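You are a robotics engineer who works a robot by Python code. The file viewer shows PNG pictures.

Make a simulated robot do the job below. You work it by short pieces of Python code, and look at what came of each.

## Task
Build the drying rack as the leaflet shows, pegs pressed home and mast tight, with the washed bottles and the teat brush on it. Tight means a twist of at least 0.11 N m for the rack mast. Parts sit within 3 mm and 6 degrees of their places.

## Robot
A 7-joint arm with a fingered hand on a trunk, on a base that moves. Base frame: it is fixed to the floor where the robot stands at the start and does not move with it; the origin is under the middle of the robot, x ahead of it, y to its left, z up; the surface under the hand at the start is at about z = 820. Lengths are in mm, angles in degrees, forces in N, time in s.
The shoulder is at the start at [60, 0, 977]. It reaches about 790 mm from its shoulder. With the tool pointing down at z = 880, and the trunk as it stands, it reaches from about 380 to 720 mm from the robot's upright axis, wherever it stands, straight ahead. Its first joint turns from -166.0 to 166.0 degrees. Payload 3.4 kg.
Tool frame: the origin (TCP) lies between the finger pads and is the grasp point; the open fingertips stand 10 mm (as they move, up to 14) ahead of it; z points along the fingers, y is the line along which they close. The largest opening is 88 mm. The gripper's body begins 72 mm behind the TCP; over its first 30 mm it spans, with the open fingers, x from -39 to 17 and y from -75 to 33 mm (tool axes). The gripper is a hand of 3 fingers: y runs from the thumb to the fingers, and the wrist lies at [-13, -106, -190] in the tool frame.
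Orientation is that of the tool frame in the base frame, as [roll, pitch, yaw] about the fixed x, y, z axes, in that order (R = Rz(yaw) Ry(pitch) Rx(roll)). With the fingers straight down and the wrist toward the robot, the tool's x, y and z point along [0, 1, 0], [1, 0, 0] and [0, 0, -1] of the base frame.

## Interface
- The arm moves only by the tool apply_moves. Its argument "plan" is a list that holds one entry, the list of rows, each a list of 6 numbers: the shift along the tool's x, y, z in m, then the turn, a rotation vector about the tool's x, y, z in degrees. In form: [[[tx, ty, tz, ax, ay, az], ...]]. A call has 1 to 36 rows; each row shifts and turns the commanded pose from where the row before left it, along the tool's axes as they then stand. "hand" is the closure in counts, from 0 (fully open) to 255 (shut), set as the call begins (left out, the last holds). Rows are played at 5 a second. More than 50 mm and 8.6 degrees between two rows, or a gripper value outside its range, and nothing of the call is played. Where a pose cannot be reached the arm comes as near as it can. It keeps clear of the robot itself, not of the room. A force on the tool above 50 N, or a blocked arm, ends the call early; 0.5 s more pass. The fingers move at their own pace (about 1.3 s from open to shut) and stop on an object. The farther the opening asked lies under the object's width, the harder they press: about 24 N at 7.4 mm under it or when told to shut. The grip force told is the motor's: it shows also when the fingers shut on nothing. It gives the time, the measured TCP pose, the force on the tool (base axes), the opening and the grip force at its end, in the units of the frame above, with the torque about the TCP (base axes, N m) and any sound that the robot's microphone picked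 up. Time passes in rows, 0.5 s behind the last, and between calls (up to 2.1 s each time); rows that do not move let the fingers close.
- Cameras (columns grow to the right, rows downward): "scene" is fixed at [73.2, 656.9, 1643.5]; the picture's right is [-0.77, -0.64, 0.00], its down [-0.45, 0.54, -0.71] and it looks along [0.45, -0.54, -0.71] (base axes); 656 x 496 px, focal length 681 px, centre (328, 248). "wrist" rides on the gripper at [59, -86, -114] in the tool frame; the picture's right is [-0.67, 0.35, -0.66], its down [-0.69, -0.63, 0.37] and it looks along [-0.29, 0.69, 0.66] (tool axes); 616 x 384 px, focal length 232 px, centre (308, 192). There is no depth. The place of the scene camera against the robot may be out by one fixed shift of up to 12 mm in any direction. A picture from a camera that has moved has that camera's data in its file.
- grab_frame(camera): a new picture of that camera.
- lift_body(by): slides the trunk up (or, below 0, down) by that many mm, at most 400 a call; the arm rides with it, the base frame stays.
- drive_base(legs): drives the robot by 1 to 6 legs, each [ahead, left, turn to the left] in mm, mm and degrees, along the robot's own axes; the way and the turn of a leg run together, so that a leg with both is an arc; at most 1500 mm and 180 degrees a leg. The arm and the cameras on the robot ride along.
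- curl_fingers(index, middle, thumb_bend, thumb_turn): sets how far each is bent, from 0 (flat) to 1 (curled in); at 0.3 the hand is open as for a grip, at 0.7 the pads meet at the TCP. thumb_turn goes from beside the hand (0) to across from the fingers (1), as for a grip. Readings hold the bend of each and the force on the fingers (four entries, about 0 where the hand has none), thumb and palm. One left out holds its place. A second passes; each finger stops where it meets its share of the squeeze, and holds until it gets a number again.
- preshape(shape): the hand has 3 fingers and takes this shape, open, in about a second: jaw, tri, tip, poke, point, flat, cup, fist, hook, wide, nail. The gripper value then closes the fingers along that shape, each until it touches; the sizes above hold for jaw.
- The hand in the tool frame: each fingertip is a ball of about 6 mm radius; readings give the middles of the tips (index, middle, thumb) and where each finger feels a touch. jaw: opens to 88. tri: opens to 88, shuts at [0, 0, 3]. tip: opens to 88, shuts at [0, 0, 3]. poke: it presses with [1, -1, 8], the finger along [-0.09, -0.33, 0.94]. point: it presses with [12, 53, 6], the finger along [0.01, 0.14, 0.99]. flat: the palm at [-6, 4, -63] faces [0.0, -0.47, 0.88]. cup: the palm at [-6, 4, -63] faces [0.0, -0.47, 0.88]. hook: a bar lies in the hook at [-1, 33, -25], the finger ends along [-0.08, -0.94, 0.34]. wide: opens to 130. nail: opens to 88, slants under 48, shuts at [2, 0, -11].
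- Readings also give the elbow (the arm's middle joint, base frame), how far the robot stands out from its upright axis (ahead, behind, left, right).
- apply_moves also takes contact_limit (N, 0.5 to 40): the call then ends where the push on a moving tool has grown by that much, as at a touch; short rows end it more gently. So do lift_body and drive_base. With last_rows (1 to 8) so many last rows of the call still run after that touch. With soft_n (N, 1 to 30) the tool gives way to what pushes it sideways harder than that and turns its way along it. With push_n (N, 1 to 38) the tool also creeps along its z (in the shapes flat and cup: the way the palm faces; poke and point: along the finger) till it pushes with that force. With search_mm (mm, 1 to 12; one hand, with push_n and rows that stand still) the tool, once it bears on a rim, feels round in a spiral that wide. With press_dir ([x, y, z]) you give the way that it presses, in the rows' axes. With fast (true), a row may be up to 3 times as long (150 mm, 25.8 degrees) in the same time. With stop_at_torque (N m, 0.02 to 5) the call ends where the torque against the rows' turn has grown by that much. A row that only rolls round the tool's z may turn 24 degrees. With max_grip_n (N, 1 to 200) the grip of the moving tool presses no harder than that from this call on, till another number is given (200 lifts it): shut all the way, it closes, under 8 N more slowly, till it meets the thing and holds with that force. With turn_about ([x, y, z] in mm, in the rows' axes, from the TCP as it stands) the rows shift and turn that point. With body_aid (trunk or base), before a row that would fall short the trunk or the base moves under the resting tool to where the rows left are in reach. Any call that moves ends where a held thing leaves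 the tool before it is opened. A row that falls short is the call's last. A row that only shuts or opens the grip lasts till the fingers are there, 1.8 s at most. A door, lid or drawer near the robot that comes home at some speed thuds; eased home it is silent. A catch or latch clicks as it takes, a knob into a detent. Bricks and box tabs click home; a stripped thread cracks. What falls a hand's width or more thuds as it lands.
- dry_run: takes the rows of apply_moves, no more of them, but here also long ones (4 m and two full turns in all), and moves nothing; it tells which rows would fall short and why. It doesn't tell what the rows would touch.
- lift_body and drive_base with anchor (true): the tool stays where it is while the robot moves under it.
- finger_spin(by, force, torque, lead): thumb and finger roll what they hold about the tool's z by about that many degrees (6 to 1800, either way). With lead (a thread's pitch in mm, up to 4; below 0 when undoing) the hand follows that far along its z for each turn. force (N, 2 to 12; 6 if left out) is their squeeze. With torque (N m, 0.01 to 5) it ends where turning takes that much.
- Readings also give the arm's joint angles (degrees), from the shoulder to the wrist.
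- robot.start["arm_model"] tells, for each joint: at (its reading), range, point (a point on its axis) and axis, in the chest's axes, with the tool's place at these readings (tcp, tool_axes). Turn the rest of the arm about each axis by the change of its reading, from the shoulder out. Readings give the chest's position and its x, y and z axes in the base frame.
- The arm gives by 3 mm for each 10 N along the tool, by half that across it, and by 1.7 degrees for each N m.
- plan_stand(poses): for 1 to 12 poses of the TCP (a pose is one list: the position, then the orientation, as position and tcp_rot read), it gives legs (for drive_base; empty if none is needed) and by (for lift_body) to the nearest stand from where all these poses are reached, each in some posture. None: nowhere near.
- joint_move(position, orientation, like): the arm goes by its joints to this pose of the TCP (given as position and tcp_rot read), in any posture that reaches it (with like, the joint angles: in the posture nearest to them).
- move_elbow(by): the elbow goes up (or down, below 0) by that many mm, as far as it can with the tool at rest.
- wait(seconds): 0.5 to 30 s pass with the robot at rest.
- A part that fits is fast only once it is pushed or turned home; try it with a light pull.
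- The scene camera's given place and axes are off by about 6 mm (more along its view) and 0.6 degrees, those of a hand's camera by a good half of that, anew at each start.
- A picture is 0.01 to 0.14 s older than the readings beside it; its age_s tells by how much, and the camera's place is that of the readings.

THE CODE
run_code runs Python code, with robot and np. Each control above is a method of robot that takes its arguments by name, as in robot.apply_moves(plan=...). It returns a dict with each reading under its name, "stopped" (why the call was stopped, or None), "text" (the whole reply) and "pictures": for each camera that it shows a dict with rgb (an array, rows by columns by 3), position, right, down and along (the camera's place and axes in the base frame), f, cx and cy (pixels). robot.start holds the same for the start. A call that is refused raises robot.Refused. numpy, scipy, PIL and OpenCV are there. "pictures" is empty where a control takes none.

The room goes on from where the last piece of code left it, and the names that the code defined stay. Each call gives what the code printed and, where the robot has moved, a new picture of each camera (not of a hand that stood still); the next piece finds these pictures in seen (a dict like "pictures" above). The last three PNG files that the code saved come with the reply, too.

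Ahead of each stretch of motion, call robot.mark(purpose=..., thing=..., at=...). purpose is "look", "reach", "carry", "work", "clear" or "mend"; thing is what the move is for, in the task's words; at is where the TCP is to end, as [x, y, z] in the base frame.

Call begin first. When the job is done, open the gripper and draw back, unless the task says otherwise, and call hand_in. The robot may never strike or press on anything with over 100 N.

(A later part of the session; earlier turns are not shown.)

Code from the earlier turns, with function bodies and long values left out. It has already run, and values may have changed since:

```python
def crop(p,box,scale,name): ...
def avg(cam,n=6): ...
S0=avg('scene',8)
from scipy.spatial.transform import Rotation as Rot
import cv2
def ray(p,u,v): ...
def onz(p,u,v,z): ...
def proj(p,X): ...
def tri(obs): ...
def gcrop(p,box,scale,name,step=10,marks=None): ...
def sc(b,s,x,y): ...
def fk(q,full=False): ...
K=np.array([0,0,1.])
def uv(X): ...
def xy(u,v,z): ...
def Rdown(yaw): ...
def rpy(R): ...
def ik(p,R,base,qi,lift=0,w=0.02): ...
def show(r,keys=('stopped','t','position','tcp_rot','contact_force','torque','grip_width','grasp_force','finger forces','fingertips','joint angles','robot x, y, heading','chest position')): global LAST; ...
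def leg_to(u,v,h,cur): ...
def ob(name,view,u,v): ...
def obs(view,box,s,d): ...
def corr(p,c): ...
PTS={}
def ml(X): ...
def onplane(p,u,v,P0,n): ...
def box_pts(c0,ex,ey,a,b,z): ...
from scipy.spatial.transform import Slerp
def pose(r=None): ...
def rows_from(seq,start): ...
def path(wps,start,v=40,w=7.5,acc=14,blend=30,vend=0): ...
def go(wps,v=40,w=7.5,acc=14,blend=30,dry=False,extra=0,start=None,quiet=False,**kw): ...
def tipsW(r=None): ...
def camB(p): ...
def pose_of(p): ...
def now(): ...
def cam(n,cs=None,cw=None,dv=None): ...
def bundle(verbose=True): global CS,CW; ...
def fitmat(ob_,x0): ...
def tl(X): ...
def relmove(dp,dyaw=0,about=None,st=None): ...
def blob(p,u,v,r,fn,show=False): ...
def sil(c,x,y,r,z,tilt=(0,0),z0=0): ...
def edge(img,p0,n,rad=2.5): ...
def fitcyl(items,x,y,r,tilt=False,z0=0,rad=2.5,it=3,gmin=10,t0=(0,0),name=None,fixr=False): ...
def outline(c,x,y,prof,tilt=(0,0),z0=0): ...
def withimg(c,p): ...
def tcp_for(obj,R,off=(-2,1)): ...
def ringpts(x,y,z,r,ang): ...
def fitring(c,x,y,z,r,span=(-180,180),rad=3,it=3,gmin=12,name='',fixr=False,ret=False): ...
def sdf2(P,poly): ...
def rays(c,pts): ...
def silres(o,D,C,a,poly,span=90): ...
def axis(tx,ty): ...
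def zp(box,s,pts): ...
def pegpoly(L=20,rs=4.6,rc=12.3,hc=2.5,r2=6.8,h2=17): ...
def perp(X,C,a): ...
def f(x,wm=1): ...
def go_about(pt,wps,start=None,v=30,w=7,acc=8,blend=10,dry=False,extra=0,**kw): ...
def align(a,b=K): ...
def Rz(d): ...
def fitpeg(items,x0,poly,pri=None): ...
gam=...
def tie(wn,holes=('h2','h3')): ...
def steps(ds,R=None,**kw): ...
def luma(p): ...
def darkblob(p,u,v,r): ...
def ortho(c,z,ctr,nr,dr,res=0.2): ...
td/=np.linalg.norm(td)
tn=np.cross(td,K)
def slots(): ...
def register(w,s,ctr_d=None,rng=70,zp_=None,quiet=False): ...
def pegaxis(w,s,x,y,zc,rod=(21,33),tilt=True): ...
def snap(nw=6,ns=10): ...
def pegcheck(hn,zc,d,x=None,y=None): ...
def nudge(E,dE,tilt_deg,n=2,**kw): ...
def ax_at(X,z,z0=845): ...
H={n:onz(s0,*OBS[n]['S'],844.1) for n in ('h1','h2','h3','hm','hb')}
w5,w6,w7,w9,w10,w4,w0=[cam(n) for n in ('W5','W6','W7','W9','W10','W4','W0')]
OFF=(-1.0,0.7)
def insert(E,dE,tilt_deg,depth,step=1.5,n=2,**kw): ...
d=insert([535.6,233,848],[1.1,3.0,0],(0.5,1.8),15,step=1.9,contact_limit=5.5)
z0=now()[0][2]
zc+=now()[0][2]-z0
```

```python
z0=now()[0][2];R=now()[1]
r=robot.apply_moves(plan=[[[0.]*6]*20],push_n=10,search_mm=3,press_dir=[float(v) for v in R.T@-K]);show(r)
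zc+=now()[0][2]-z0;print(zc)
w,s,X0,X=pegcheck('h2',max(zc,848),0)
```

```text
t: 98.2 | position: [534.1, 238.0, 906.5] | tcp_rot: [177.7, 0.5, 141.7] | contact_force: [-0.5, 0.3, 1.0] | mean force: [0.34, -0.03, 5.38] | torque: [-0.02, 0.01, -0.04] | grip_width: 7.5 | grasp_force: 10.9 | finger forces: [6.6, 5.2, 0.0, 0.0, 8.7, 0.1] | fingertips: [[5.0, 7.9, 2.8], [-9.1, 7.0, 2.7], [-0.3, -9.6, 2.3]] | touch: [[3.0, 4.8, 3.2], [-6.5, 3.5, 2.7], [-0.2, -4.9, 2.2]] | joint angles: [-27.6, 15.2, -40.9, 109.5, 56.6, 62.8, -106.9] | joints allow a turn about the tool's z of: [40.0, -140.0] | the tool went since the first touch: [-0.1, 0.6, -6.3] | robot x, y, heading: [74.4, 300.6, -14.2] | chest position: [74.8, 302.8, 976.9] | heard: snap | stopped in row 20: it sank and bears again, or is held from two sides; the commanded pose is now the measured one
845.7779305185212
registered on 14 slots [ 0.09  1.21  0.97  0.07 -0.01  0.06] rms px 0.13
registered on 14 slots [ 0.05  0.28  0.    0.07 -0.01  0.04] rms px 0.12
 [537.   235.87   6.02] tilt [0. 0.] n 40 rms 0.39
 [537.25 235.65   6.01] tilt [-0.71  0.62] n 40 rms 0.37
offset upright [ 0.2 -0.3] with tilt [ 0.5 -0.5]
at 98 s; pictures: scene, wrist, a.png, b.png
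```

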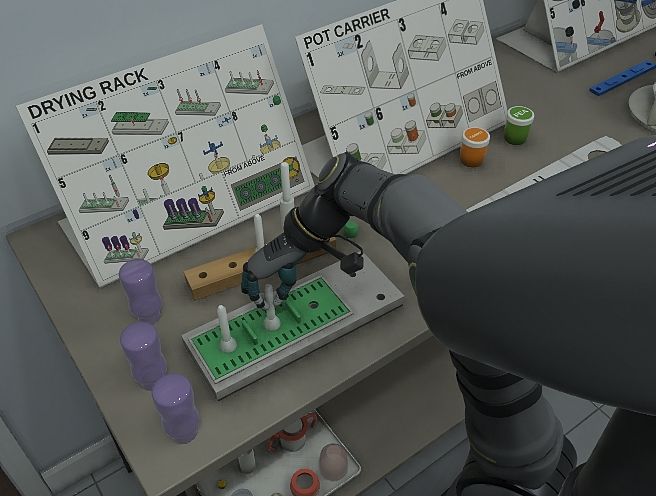

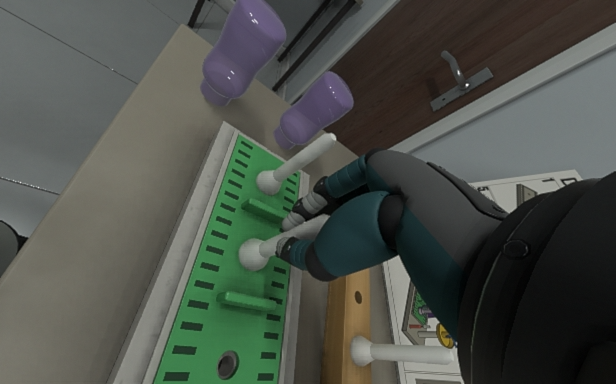

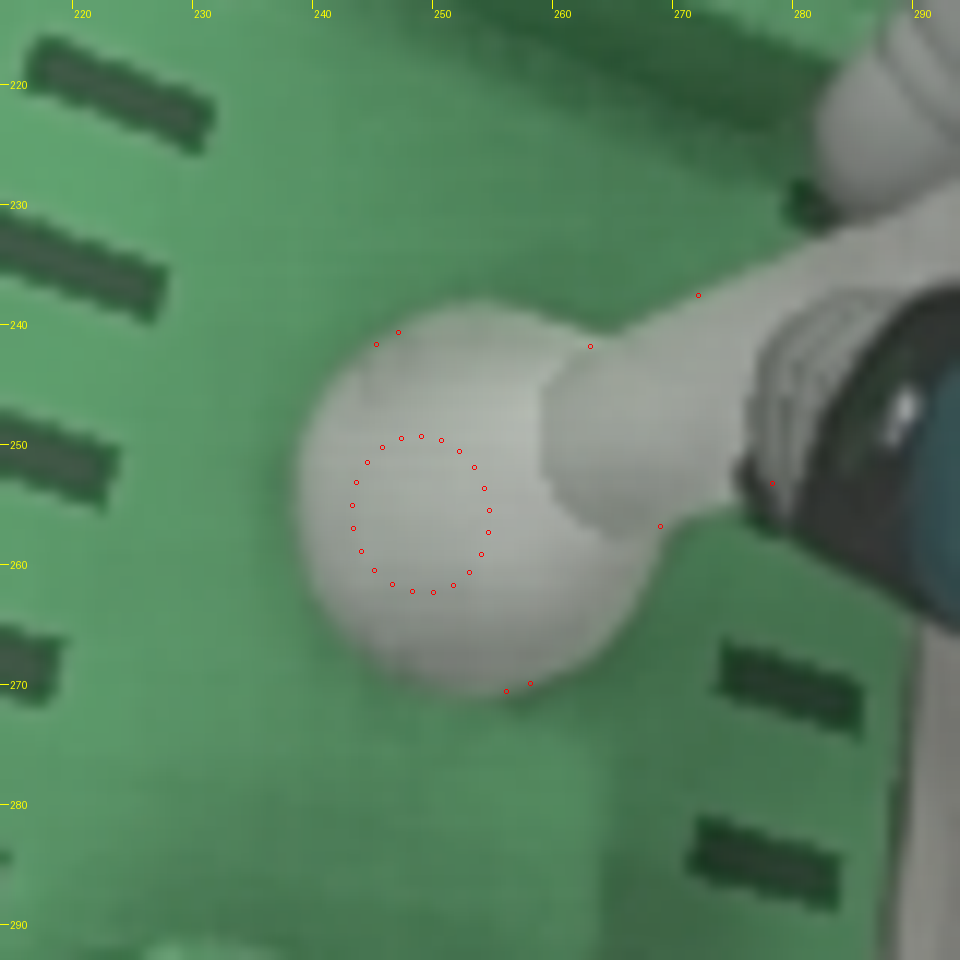

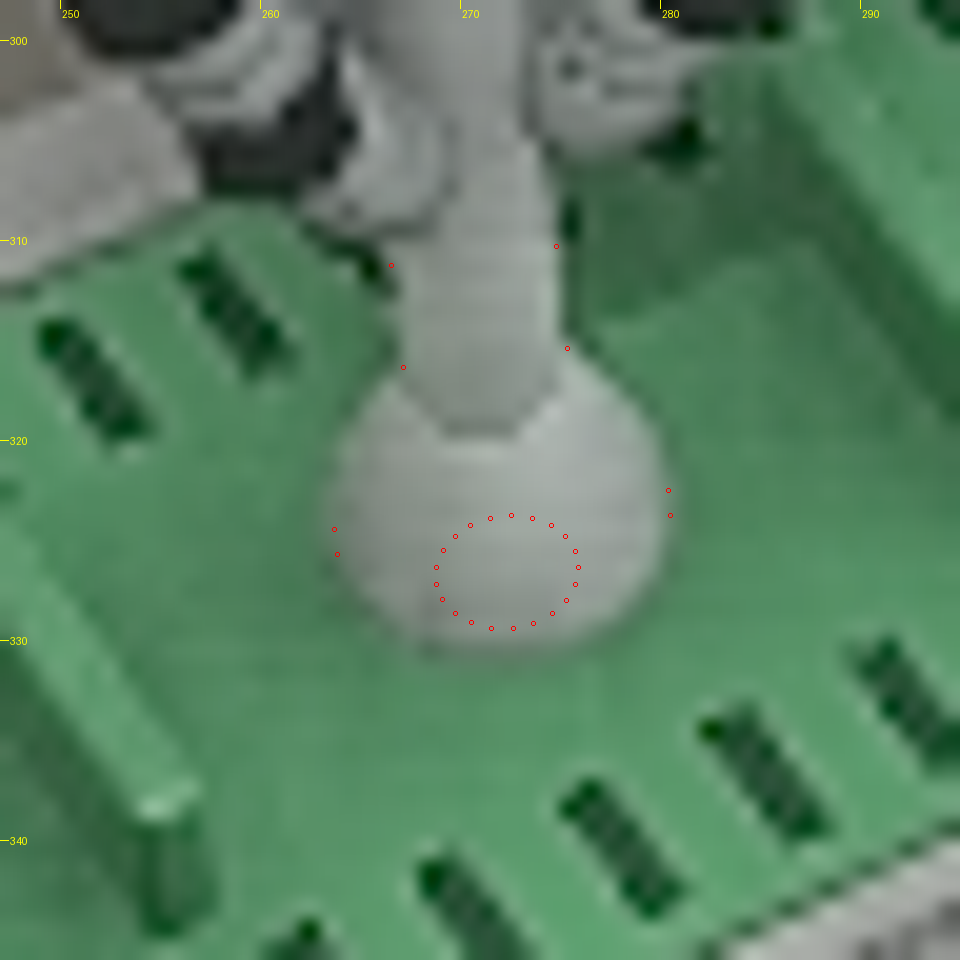

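```python
def release_up(dz,hand=150,v=25):
    st=now();p,R=st
    seq=[(p,R)]+path([(p+[0,0,dz],R)],st,v=v,acc=9,vend=15)
    r=robot.apply_moves(plan=[rows_from(seq,st)],hand=hand);show(r)
robot.mark(purpose='clear',thing='second peg',at=[535,238,955])
release_up(50)
Rp=Rdown(-35);g=tcp_for([649.3,139.8],Rp,OFF)
robot.mark(purpose='reach',thing='third peg',at=[float(g[0]),float(g[1]),908])
st=now()
r=go([(g+[-22,34,968],Rp),(g+[0,0,962],Rp),(g+[0,0,908],Rp)],start=st,v=36,acc=8,blend=12)
w,s,n=snap()
X=fitcyl([(w,868,888)],649.3,139.8,6,name='now');p,R=now();print(R.T@(np.r_[649.3,139.8,p[2]]-p),R.T@(np.r_[X[:2],p[2]]-p))
gcrop(gam(w),(200,160,380,310),6,'a.png',marks=list(proj(w,tipsW()))+outline(w,649.3,139.8,[(z,6) for z in (870,880,890,900,925)]+[(847,12.5)]))
```

```text
t: 101.5 | position: [533.4, 239.2, 954.9] | tcp_rot: [177.7, 0.5, 141.7] | contact_force: [0.2, 1.0, 0.5] | torque: [0.02, 0.0, -0.01] | grip_width: 36.4 | grasp_force: 0.0 | finger forces: [0.0, 0.1, 0.0, 0.0, 0.1, 0.0] | fingertips: [[6.0, 24.4, 2.8], [-9.9, 23.9, 2.8], [-0.4, -23.5, 2.7]] | joint angles: [-28.8, 10.3, -41.5, 105.0, 50.2, 66.7, -98.4] | joints allow a turn about the tool's z of: [50.0, -90.0] | robot x, y, heading: [74.4, 300.6, -14.2] | chest position: [74.9, 302.8, 977.0]
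t: 105.6 | position: [650.4, 139.6, 909.5] | tcp_rot: [179.7, -0.3, 55.0] | contact_force: [-0.3, 1.3, -0.6] | torque: [-0.02, -0.02, -0.03] | grip_width: 36.4 | grasp_force: 0.0 | finger forces: [0.0, 0.0, 0.1, 0.1, 0.0, 0.0] | fingertips: [[5.4, 23.7, 4.0], [-9.9, 23.9, 2.8], [-0.4, -23.5, 2.7]] | joint angles: [-40.2, 34.4, -52.6, 90.8, 25.9, 32.1, 4.8] | joints allow a turn about the tool's z of: [80.0, -100.0] | robot x, y, heading: [74.4, 300.6, -14.2] | chest position: [75.1, 302.9, 977.2]
   rows 19 err [ 1.1 -1.4  1.5]
now [649.23 139.79   6.26] tilt [0. 0.] n 20 rms 0.14
[-0.9 -1.1 -0. ] [-1.  -1.2 -0. ]
at 106 s; pictures: scene, wrist, a.png
```

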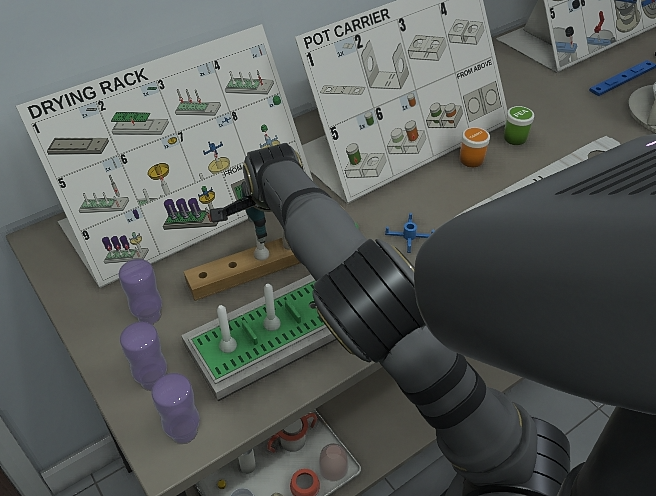

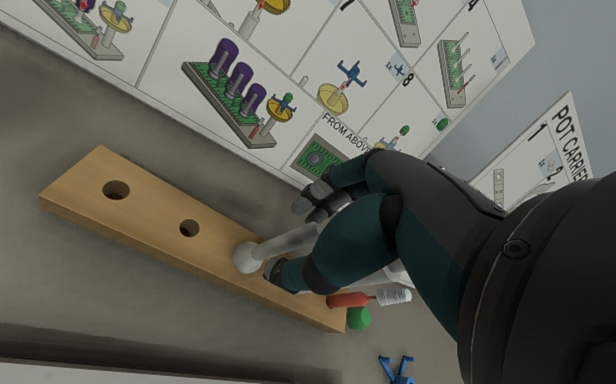

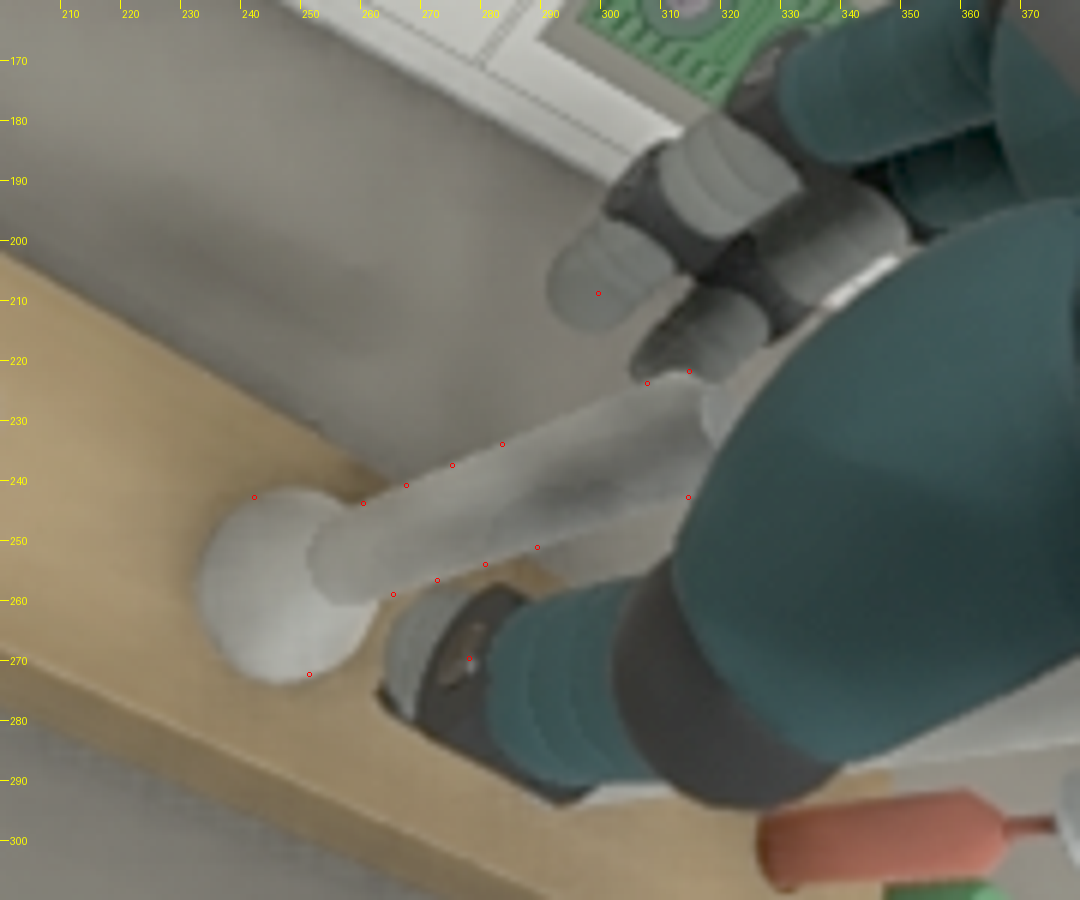

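```python
wP3=w
p,R=now();d=R@np.array([0,-1.2,0])
r=steps([d,[0,0,0],[0,0,0],[0,0,0]],hand=243)
zg=now()[0][2];print(zg)
assert r['grip_width']>5.5 and min(r['finger forces'][0],r['finger forces'][4])>1
Ri=Rdown(52);g=tcp_for(H['h3'],Ri,OFF)
robot.mark(purpose='carry',thing='third peg',at=[float(g[0]),float(g[1]),910])
st=now();p,R=st
r=go([(p+[0,0,48],R),(p+[-35,18,50],Rdown(-22)),(g+[0,0,zg+42],Ri),(g+[0,0,zg+24],Ri)],start=st,v=32,acc=7,blend=12)
zc=845+now()[0][2]-zg;print(zc)
w,s,X0,X=pegcheck('h3',zc,-72)
```

```text
t: 107.0 | position: [651.3, 140.8, 908.6] | tcp_rot: [179.7, -0.3, 55.0] | contact_force: [-0.2, -0.6, 0.0] | mean force: [-0.06, -0.01, 0.1] | torque: [0.0, 0.0, -0.02] | grip_width: 6.1 | grasp_force: 8.0 | finger forces: [3.5, 1.7, 0.0, 0.0, 6.0, 0.0] | fingertips: [[6.2, 8.4, 3.0], [-9.1, 8.9, 3.4], [0.1, -8.4, 2.4]] | touch: [[3.8, 4.8, 2.8], [-7.1, 5.6, 1.9], [-0.6, -3.7, 2.4]] | joint angles: [-40.5, 34.3, -52.8, 91.1, 25.8, 31.9, 5.0] | joints allow a turn about the tool's z of: [80.0, -100.0] | robot x, y, heading: [74.4, 300.6, -14.2] | chest position: [75.1, 302.9, 977.2]
908.3498986903651
t: 111.2 | position: [511.1, 166.5, 932.3] | tcp_rot: [179.9, -0.1, 141.8] | contact_force: [-0.4, 0.3, 0.5] | torque: [0.0, -0.02, -0.01] | grip_width: 5.1 | grasp_force: 3.0 | finger forces: [2.5, 2.1, 0.1, 0.0, 4.2, 0.0] | fingertips: [[4.6, 7.4, 3.2], [-9.7, 7.5, 3.1], [0.1, -8.4, 2.4]] | touch: [[2.0, 4.3, 2.5], [-7.0, 4.8, 4.0], [-1.0, -5.2, 2.5]] | joint angles: [-13.6, 15.7, -37.4, 102.2, 49.5, 72.7, -107.4] | joints allow a turn about the tool's z of: [50.0, -100.0] | robot x, y, heading: [74.4, 300.6, -14.2] | chest position: [75.0, 304.2, 976.8]
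   rows 18 err [-2.2 -1.1 -0. ]
868.7268211042801
registered on 9 slots [ 0.39  1.39  0.3  -0.07  0.04  0.03] rms px 0.08
registered on 9 slots [-0.05 -0.    0.03 -0.01  0.01  0.02] rms px 0.07
 [511.36 165.49   4.46] tilt [0. 0.] n 40 rms 0.75
 [511.55 162.97   6.13] tilt [1.64 1.23] n 40 rms 0.44
offset upright [-3.2 -2.1] with tilt [-3.  -4.6]
at 111 s; pictures: scene, wrist, a.png, b.png
```

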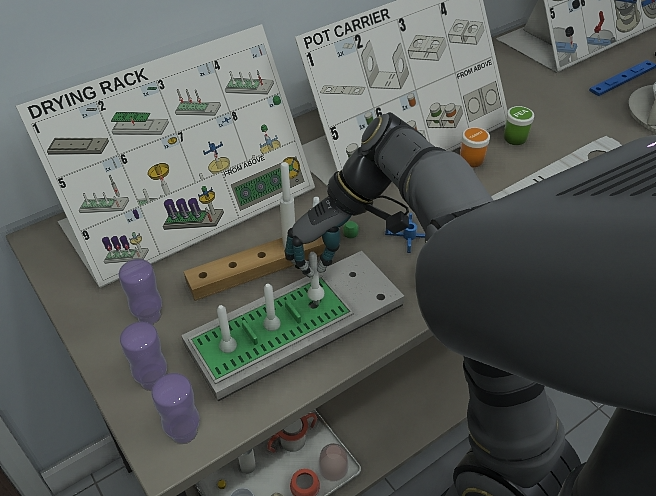

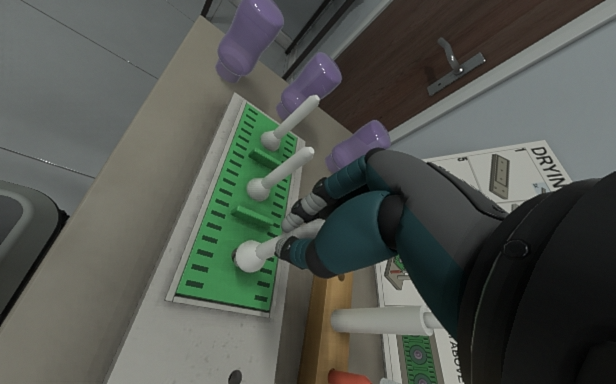

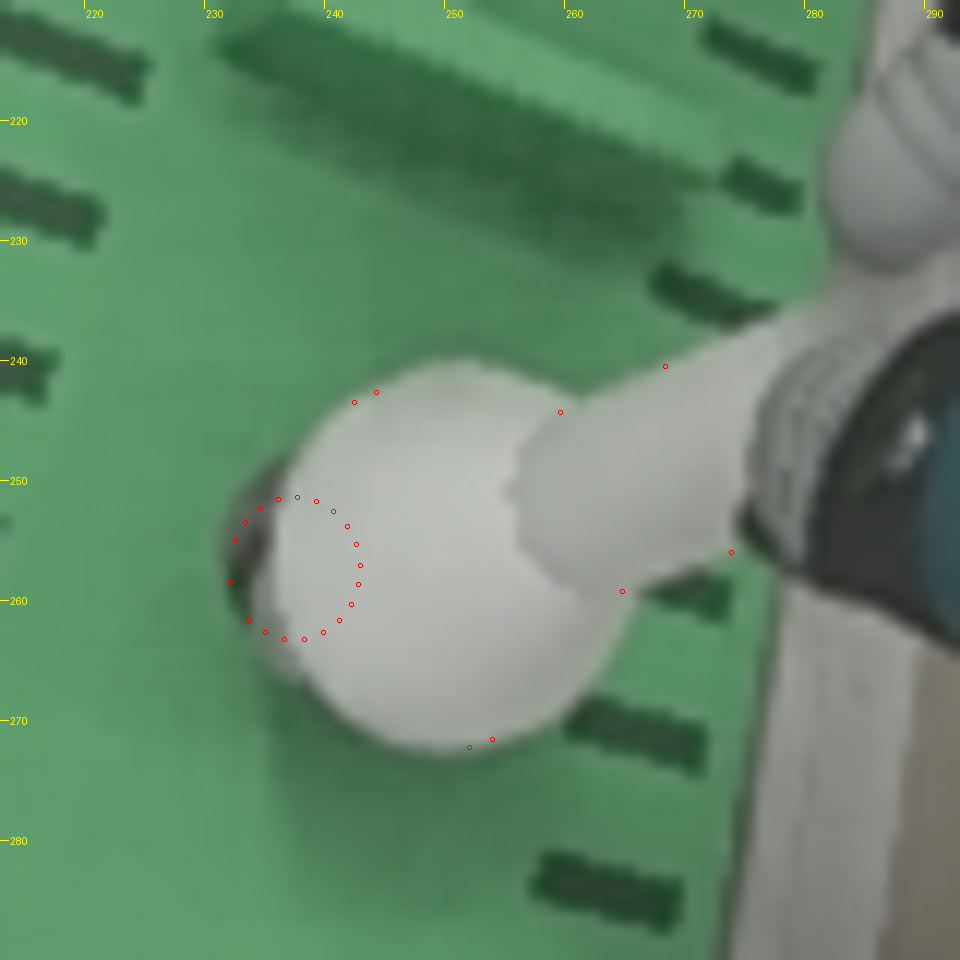

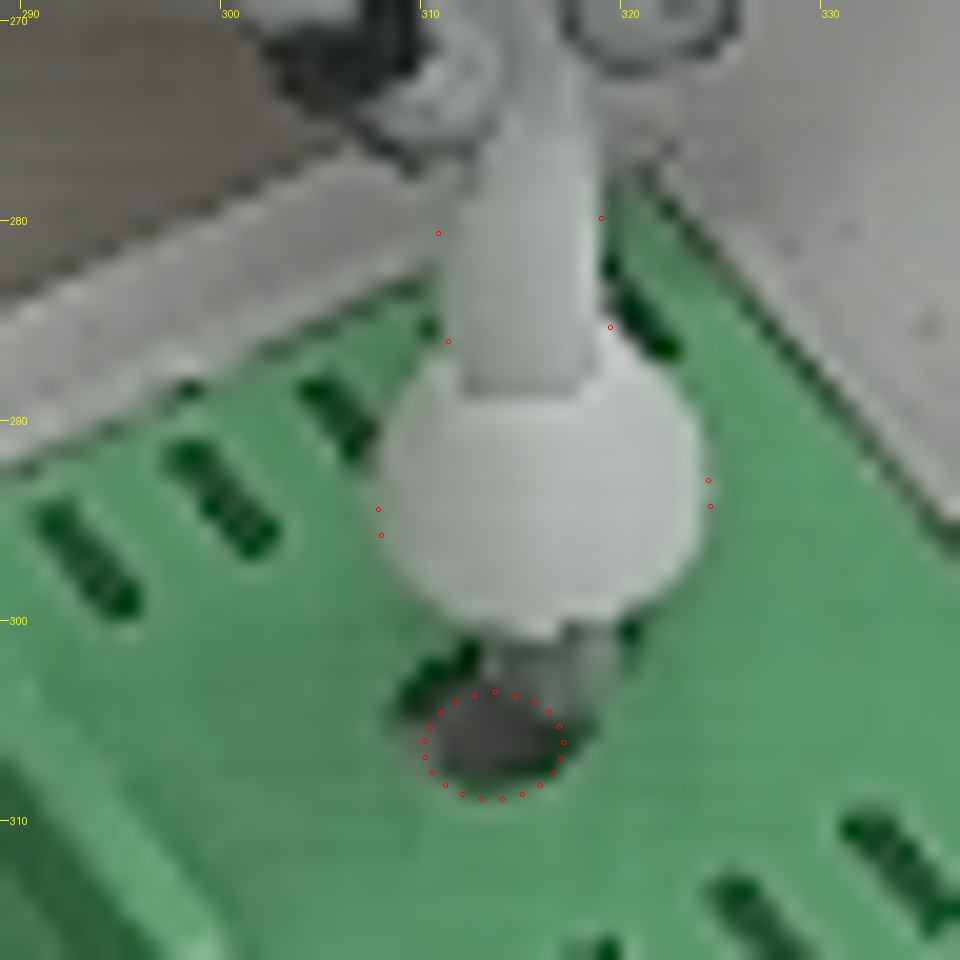

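```python
z0=now()[0][2]
r=nudge([511.6,163.2,848],[2.7,4.0,0],(0.8,0.8))
zc+=now()[0][2]-z0;print(zc)
w,s,X0,X=pegcheck('h3',zc,-72)
```

```text
t: 112.1 | position: [513.6, 168.7, 932.6] | tcp_rot: [179.0, 0.0, 142.1] | contact_force: [0.0, 0.4, 0.0] | torque: [-0.02, -0.02, -0.01] | grip_width: 6.3 | grasp_force: 5.1 | finger forces: [2.7, 2.9, 0.0, 0.0, 4.1, 0.0] | fingertips: [[4.6, 7.4, 3.2], [-9.8, 8.5, 2.4], [0.1, -8.4, 2.4]] | touch: [[1.1, 5.1, 3.0], [-6.0, 5.5, 3.4], [-1.1, -4.6, 1.9]] | joint angles: [-13.3, 15.8, -37.1, 102.2, 50.3, 72.9, -108.1] | joints allow a turn about the tool's z of: [50.0, -100.0] | robot x, y, heading: [74.4, 300.6, -14.2] | chest position: [75.0, 304.1, 976.8]
869.1396692647565
few slots 0
few slots 0
 [512.6  168.19   5.96] tilt [0. 0.] n 40 rms 0.70
 [511.89 167.48   5.89] tilt [0.83 0.92] n 40 rms 0.68
offset upright [-1.9  0.6] with tilt [-2.7 -0.1]
at 112 s; pictures: scene, wrist, a.png, b.png
```

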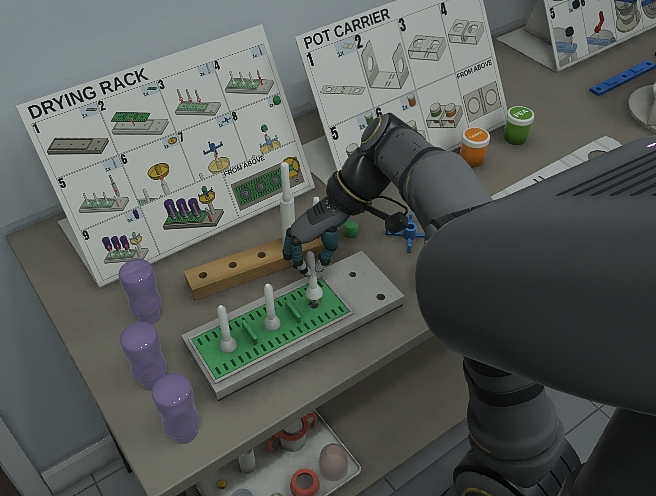

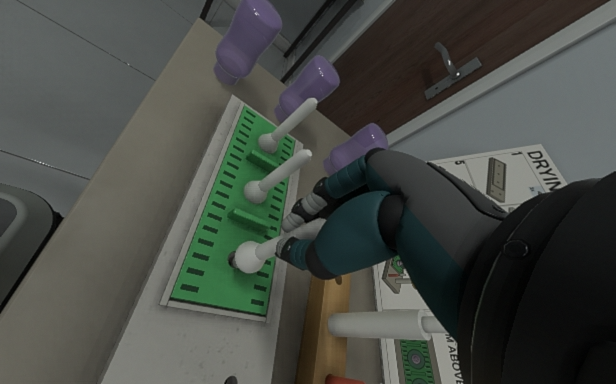

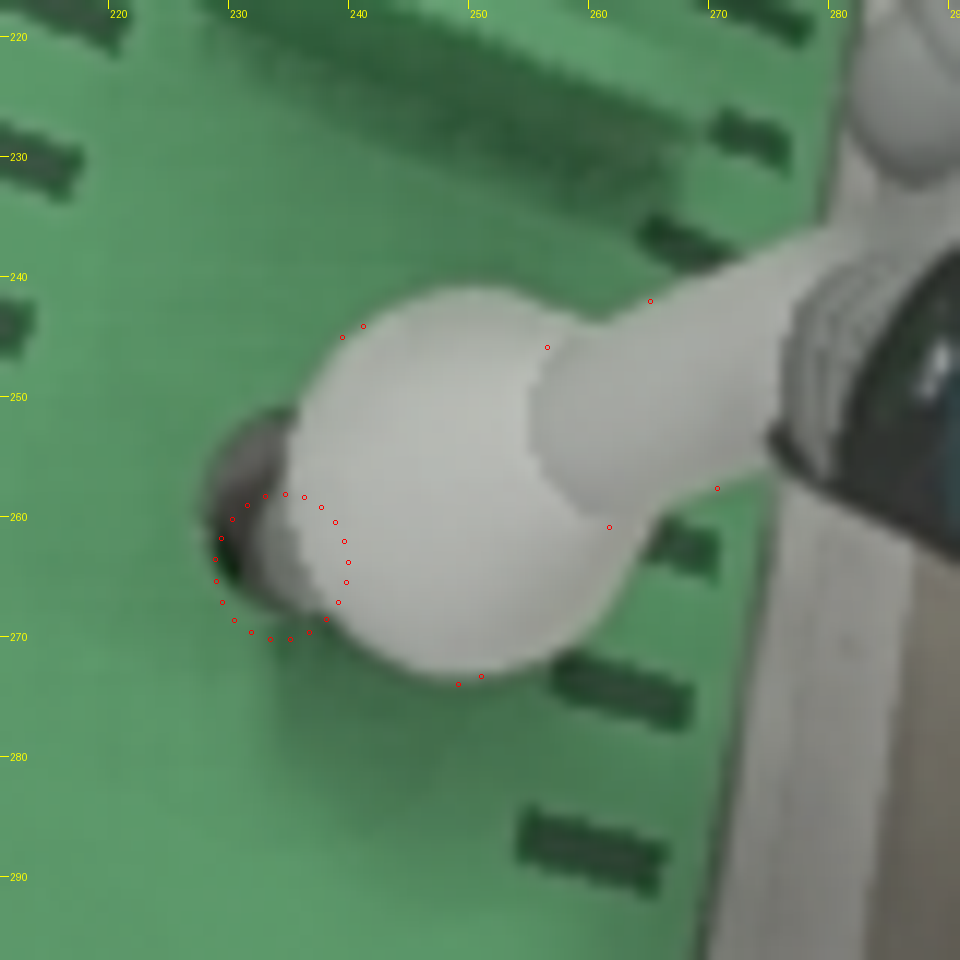

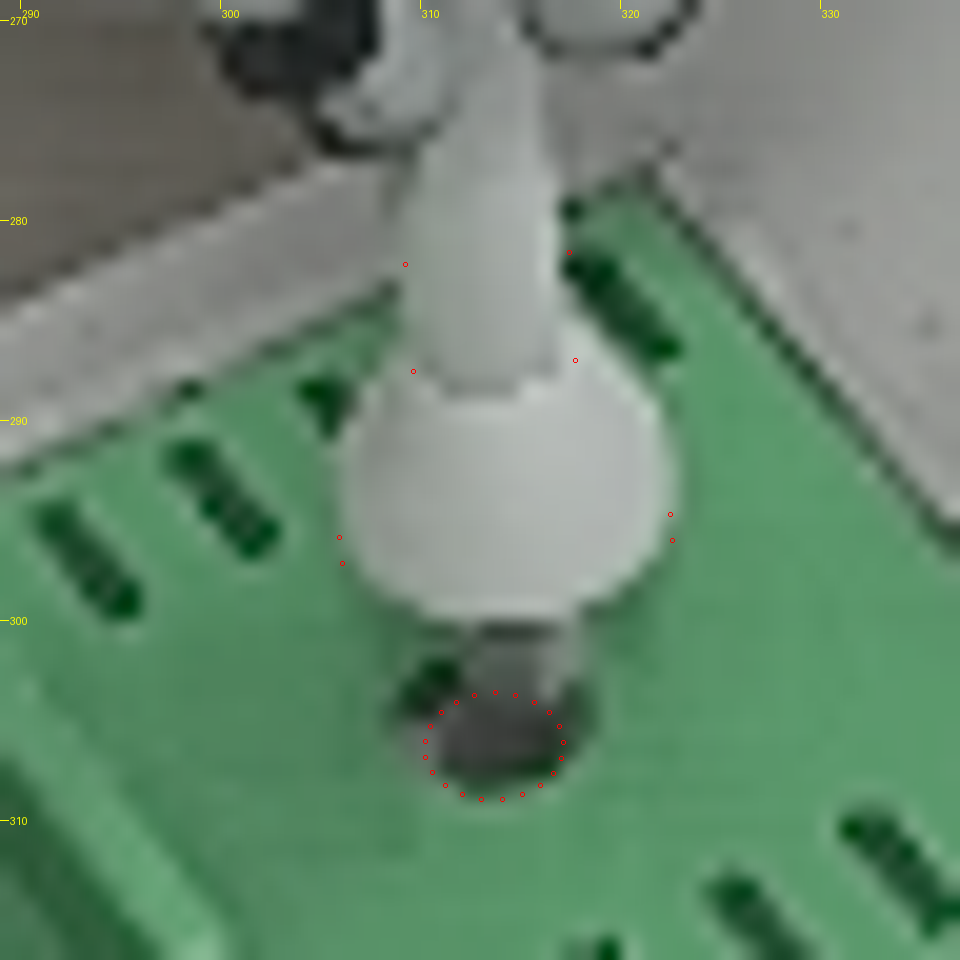

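```python
import io,contextlib
def register2(w,s,d):
    z=PTS['Mh1'][2];res=0.25;nr=(-48,48);dr=(-d-60,-d+60)
    I=[cv2.GaussianBlur(ortho(c,z,PTS['h2'],nr,dr,res).astype(np.float32),(0,0),2) for c in (s,w)]
    g=[np.clip((a[...,1]-0.5*(a[...,0]+a[...,2]))/(a[...,1]+20),0.0,0.3)*0+a[...,1]-cv2.GaussianBlur(a[...,1],(0,0),16) for a in I]
    rows=slice(int((48+20)/res),int((48+40)/res))
    T=g[0][rows,22:-22];M=cv2.matchTemplate(g[1][rows.start-22:rows.stop+22,:],T,cv2.TM_CCOEFF_NORMED);a,b=np.unravel_index(M.argmax(),M.shape)
    sh=-(a-22)*res*tn-(b-22)*res*td;w=dict(w);w['position']=w['position']-sh;print('coarse',sh,round(float(M.max()),2))
    return register(register(w,s,d),s,d)
def pegcheck(hn,zc,d,x=None,y=None,ws=None):
    w,s=snap()[:2] if ws is None else ws
    w=register2(w,s,d);h=H[hn]
    x=h[0] if x is None else x;y=h[1] if y is None else y
    X0=pegaxis(w,s,x,y,zc,tilt=False);X=pegaxis(w,s,X0[0],X0[1],zc);X0=pegaxis(w,s,X[0],X[1],zc,tilt=False)
    print('offset upright',X0[:2]-h[:2],'with tilt',X[:2]-h[:2])
    pr=[(zc,12.4),(zc+3,12.4),(zc+21,6),(zc+33,6)]
    for c,nm,sz,k in((w,'a.png',40,10),(s,'b.png',24,16)):
        u,v=proj(c,[x,y,zc+5]).astype(int)
        gcrop(gam(c,0.7),(u-sz,v-sz,u+sz,v+sz),k,nm,marks=outline(c,X[0],X[1],pr,X[3:],845)+list(proj(c,ringpts(*h,5.3,np.arange(0,6.28,.3)))))
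    return w,s,X0,X
w,s,X0,X=pegcheck('h3',zc+1.5,-72,ws=(w,s))
```

```text
coarse [-0.7  2.8  0. ] 0.93
registered on 9 slots [-0.29  0.2   0.18 -0.04  0.02  0.05] rms px 0.06
registered on 9 slots [-0.06 -0.    0.04 -0.02  0.02  0.03] rms px 0.06
 [514.52 165.59   6.21] tilt [0. 0.] n 40 rms 0.47
 [513.26 164.64   6.16] tilt [2.02 1.42] n 40 rms 0.34
 [514.52 165.59   6.21] tilt [0. 0.] n 40 rms 0.47
offset upright [-0. -2.] with tilt [-1.3 -2.9]
at 112 s; pictures: a.png, b.png
```

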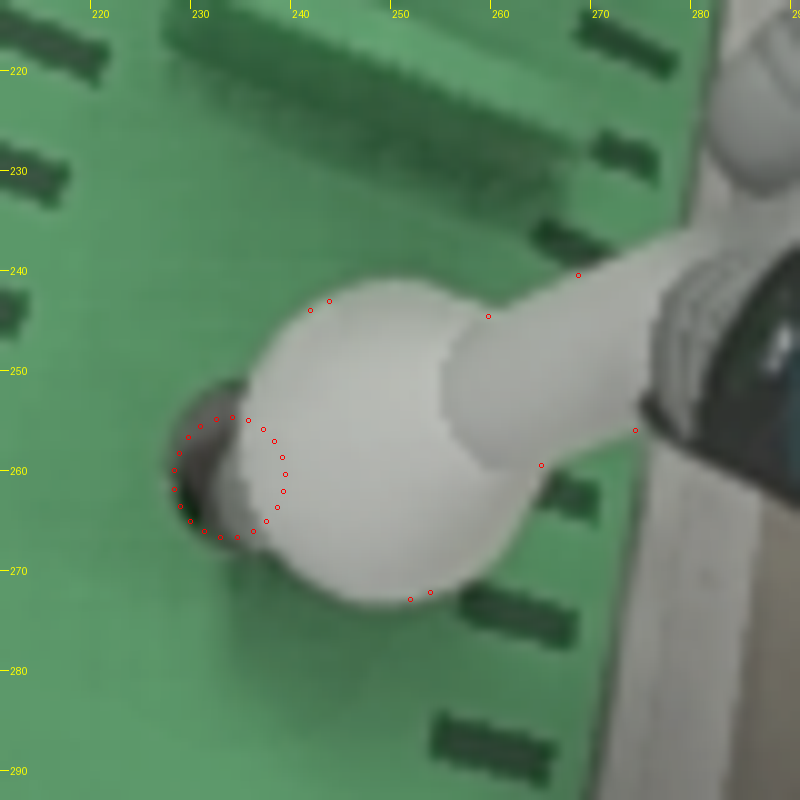

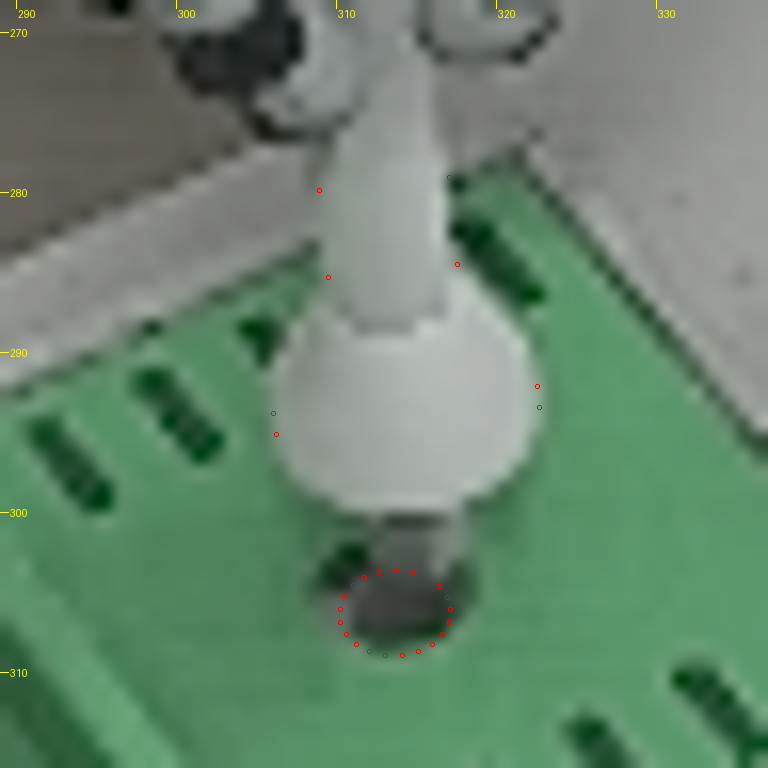

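```python
robot.mark(purpose='work',thing='third peg',at=[514,170,910])
z0=now()[0][2]
r=steps([[0.7,2.3,-0.5],[0,0,-1.5],[0,0,-1.5]]+[[0,0,-1.5]]*6+[[0,0,-2]]*3,contact_limit=6.5)
zc+=now()[0][2]-z0;print(zc)
w,s,X0,X=pegcheck('h3',zc+1,-72)
```

```text
t: 114.8 | position: [515.7, 172.2, 916.8] | tcp_rot: [179.0, 0.0, 142.2] | contact_force: [-0.1, 0.3, 4.2] | torque: [0.01, 0.02, -0.01] | grip_width: 5.6 | grasp_force: 6.8 | finger forces: [3.1, 3.9, 0.0, 0.1, 5.9, 0.1] | fingertips: [[4.6, 7.4, 3.2], [-9.2, 8.9, 3.5], [0.1, -8.4, 2.4]] | touch: [[1.5, 3.2, 3.0], [-6.5, 5.1, 2.0], [-0.9, -5.1, 1.5]] | joint angles: [-12.9, 17.1, -36.2, 103.9, 51.8, 70.9, -110.2] | joints allow a turn about the tool's z of: [50.0, -100.0] | robot x, y, heading: [74.4, 300.6, -14.2] | chest position: [74.8, 304.2, 976.8]
853.0195681098403
coarse [-0.8  1.6  0. ] 0.93
registered on 10 slots [-0.28  0.23  0.63  0.01  0.    0.04] rms px 0.15
registered on 10 slots [-0.02  0.13  0.09  0.02  0.    0.03] rms px 0.15
 [516.39 168.13   6.31] tilt [0. 0.] n 40 rms 0.54
 [515.06 167.11   6.17] tilt [3.13 2.44] n 40 rms 0.29
 [516.39 168.14   6.31] tilt [0. 0.] n 40 rms 0.54
offset upright [1.8 0.6] with tilt [ 0.5 -0.5]
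at 115 s; pictures: scene, wrist, a.png, b.png
```

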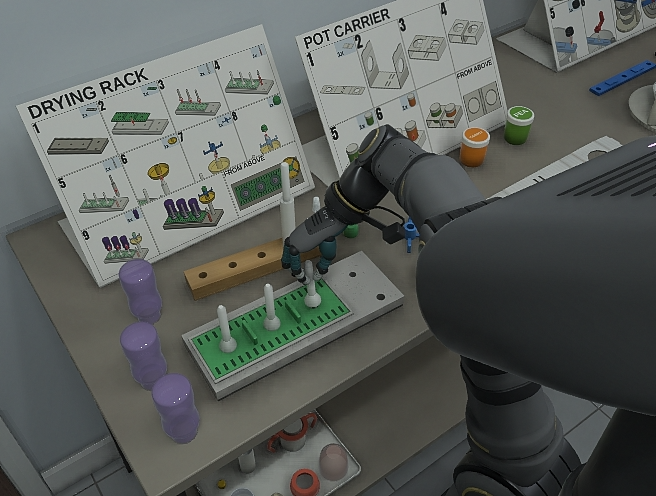

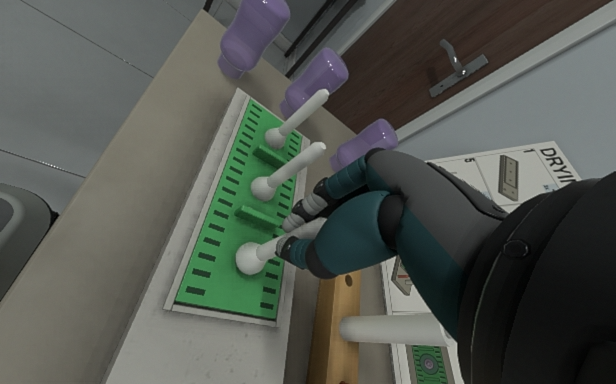

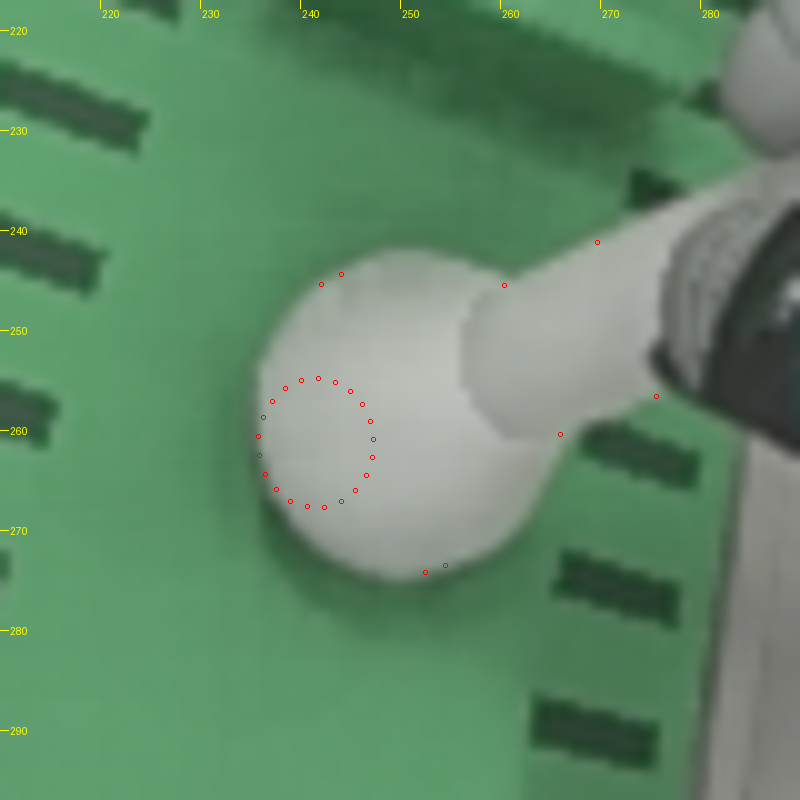

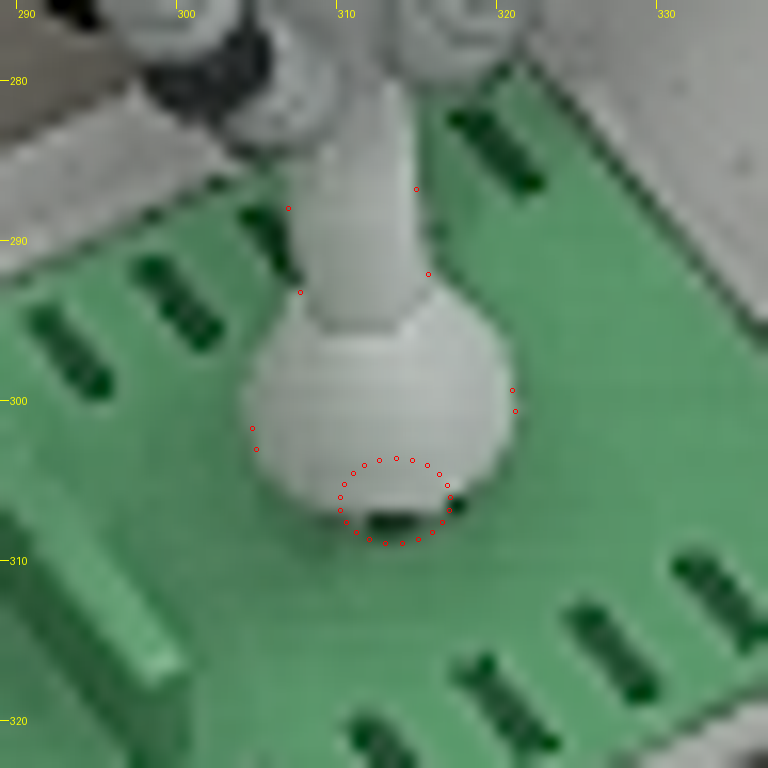

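```python
z0=now()[0][2]
r=steps([[-1.4,-1.3,0],[-1.3,-1.2,0],[0,0,0]]+[[0,0,-1.5]]*8+[[0,0,0]]*2,hand=246,contact_limit=11)
zc+=now()[0][2]-z0;print(zc)
w,s,X0,X=pegcheck('h3',848,-72)
for n in ('h1','h2','h3'): print(fitring(s,*H[n][:2],850,12.5,span=(-100,100),fixr=True)[:2]-H[n][:2])
```

```text
t: 118.0 | position: [513.1, 169.8, 907.1] | tcp_rot: [178.9, 0.3, 142.0] | contact_force: [-1.4, -0.7, 11.8] | mean force: [-1.33, -0.64, 11.21] | torque: [0.01, -0.04, -0.02] | grip_width: 6.5 | grasp_force: 12.9 | finger forces: [7.3, 10.1, 0.0, 0.0, 12.7, 0.0] | fingertips: [[4.5, 4.6, 2.0], [-9.8, 8.2, 2.1], [0.4, -8.3, 2.2]] | touch: [[1.0, 4.0, 2.3], [-5.6, 6.9, 3.6], [-0.5, -5.1, 1.7]] | joint angles: [-12.2, 17.7, -35.9, 105.0, 52.6, 70.0, -112.0] | joints allow a turn about the tool's z of: [50.0, -130.0] | robot x, y, heading: [74.4, 300.6, -14.2] | chest position: [74.4, 303.2, 975.8] | heard: snap
843.4533578039407
coarse [0.5 0.6 0. ] 0.94
registered on 9 slots [-0.21  0.02  0.14 -0.04  0.04  0.07] rms px 0.08
registered on 9 slots [-0.05 -0.02  0.01 -0.02  0.02  0.03] rms px 0.07
 [515.16 166.82   6.07] tilt [0. 0.] n 40 rms 0.31
 [514.96 166.67   6.08] tilt [0.67 0.36] n 40 rms 0.30
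 [515.16 166.82   6.07] tilt [0. 0.] n 40 rms 0.31
offset upright [ 0.6 -0.7] with tilt [ 0.4 -0.9]
 [559.54 304.36  12.5 ] n 34 rms 0.26
[ 0.4 -0.7]
 [537.34 235.04  12.5 ] n 34 rms 0.30
[ 0.6 -1.1]
 [514.88 166.61  12.5 ] n 34 rms 0.23
[ 0.3 -1. ]
at 118 s; pictures: scene, wrist, a.png, b.png
```

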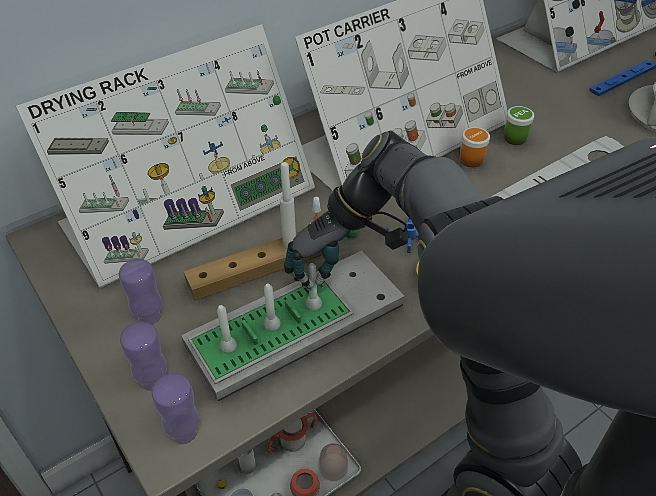

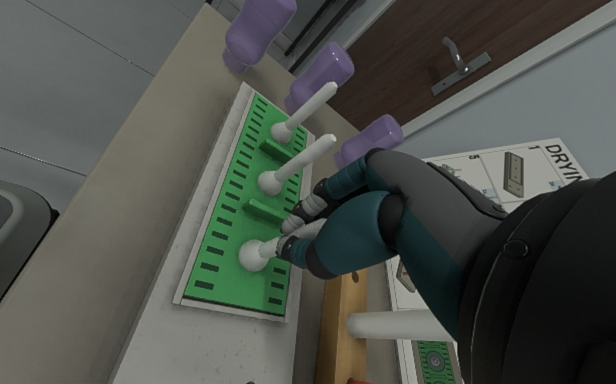

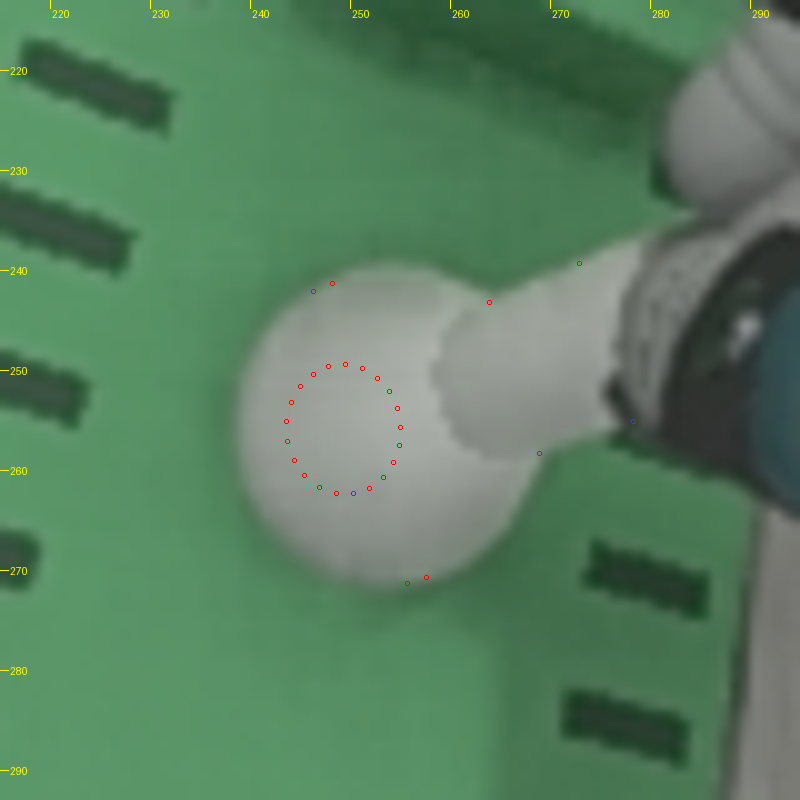

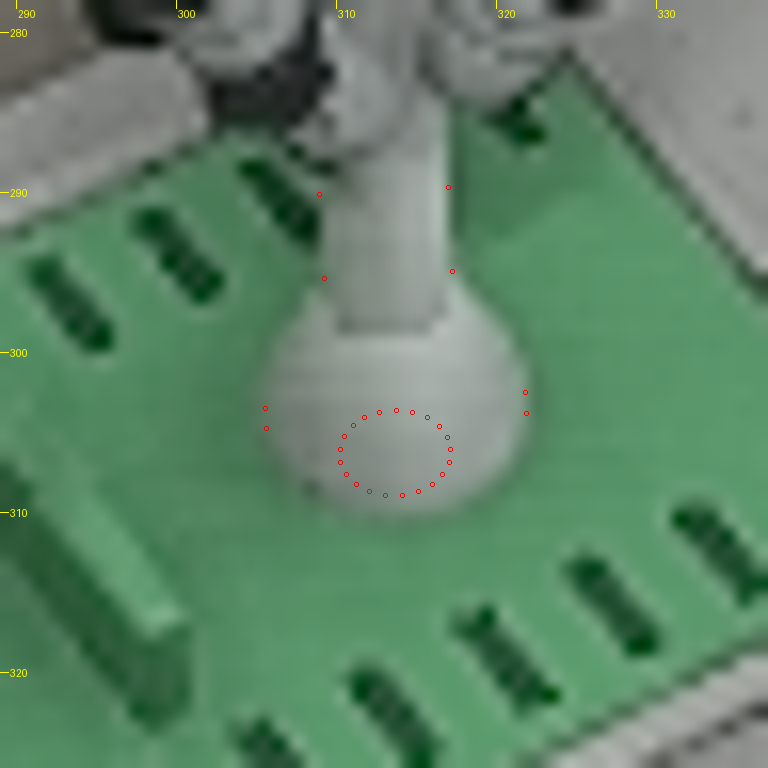

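```python
sc0=withimg(cam('S'),S0)
BR=fitcyl([(sc0,852,880),(w4,852,880),(w0,852,880),(wP3,852,880)],607.5,48.5,6,name='brush')
MB=fitcyl([(sc0,860,935),(w0,850,870),(w9,850,930),(w,850,930)],628,94,11,name='mast body')
MA=fitcyl([(sc0,960,1000),(w4,960,1000)],628,94,6,name='mast rod')
pr=[(845,6),(860,6),(880,6),(885,6),(890,2),(898,2),(900,7),(915,7),(930,5)]
gcrop(gam(wP3),(315,270,425,340),11,'a.png',marks=outline(wP3,BR[0],BR[1],pr))
gcrop(gam(w0),(60,0,150,100),10,'b.png',marks=outline(w0,BR[0],BR[1],pr))
for n in ('hm','hb'): fitring(sc0,*H[n][:2],844.1,6,name=n)
print(LAST['elbow'])
```

```text
brush [607.8   49.25   5.83] tilt [0. 0.] n 112 rms 0.40
mast body [628.91  93.63  11.14] tilt [0. 0.] n 253 rms 0.54
mast rod [628.04  95.31   6.24] tilt [0. 0.] n 80 rms 0.38
hm [509.02  78.46   5.56] n 61 rms 0.09
hb [446.49  87.87   6.61] n 61 rms 0.09
[236.4, 263.2, 1215.4]
at 118 s; pictures: a.png, b.png
```

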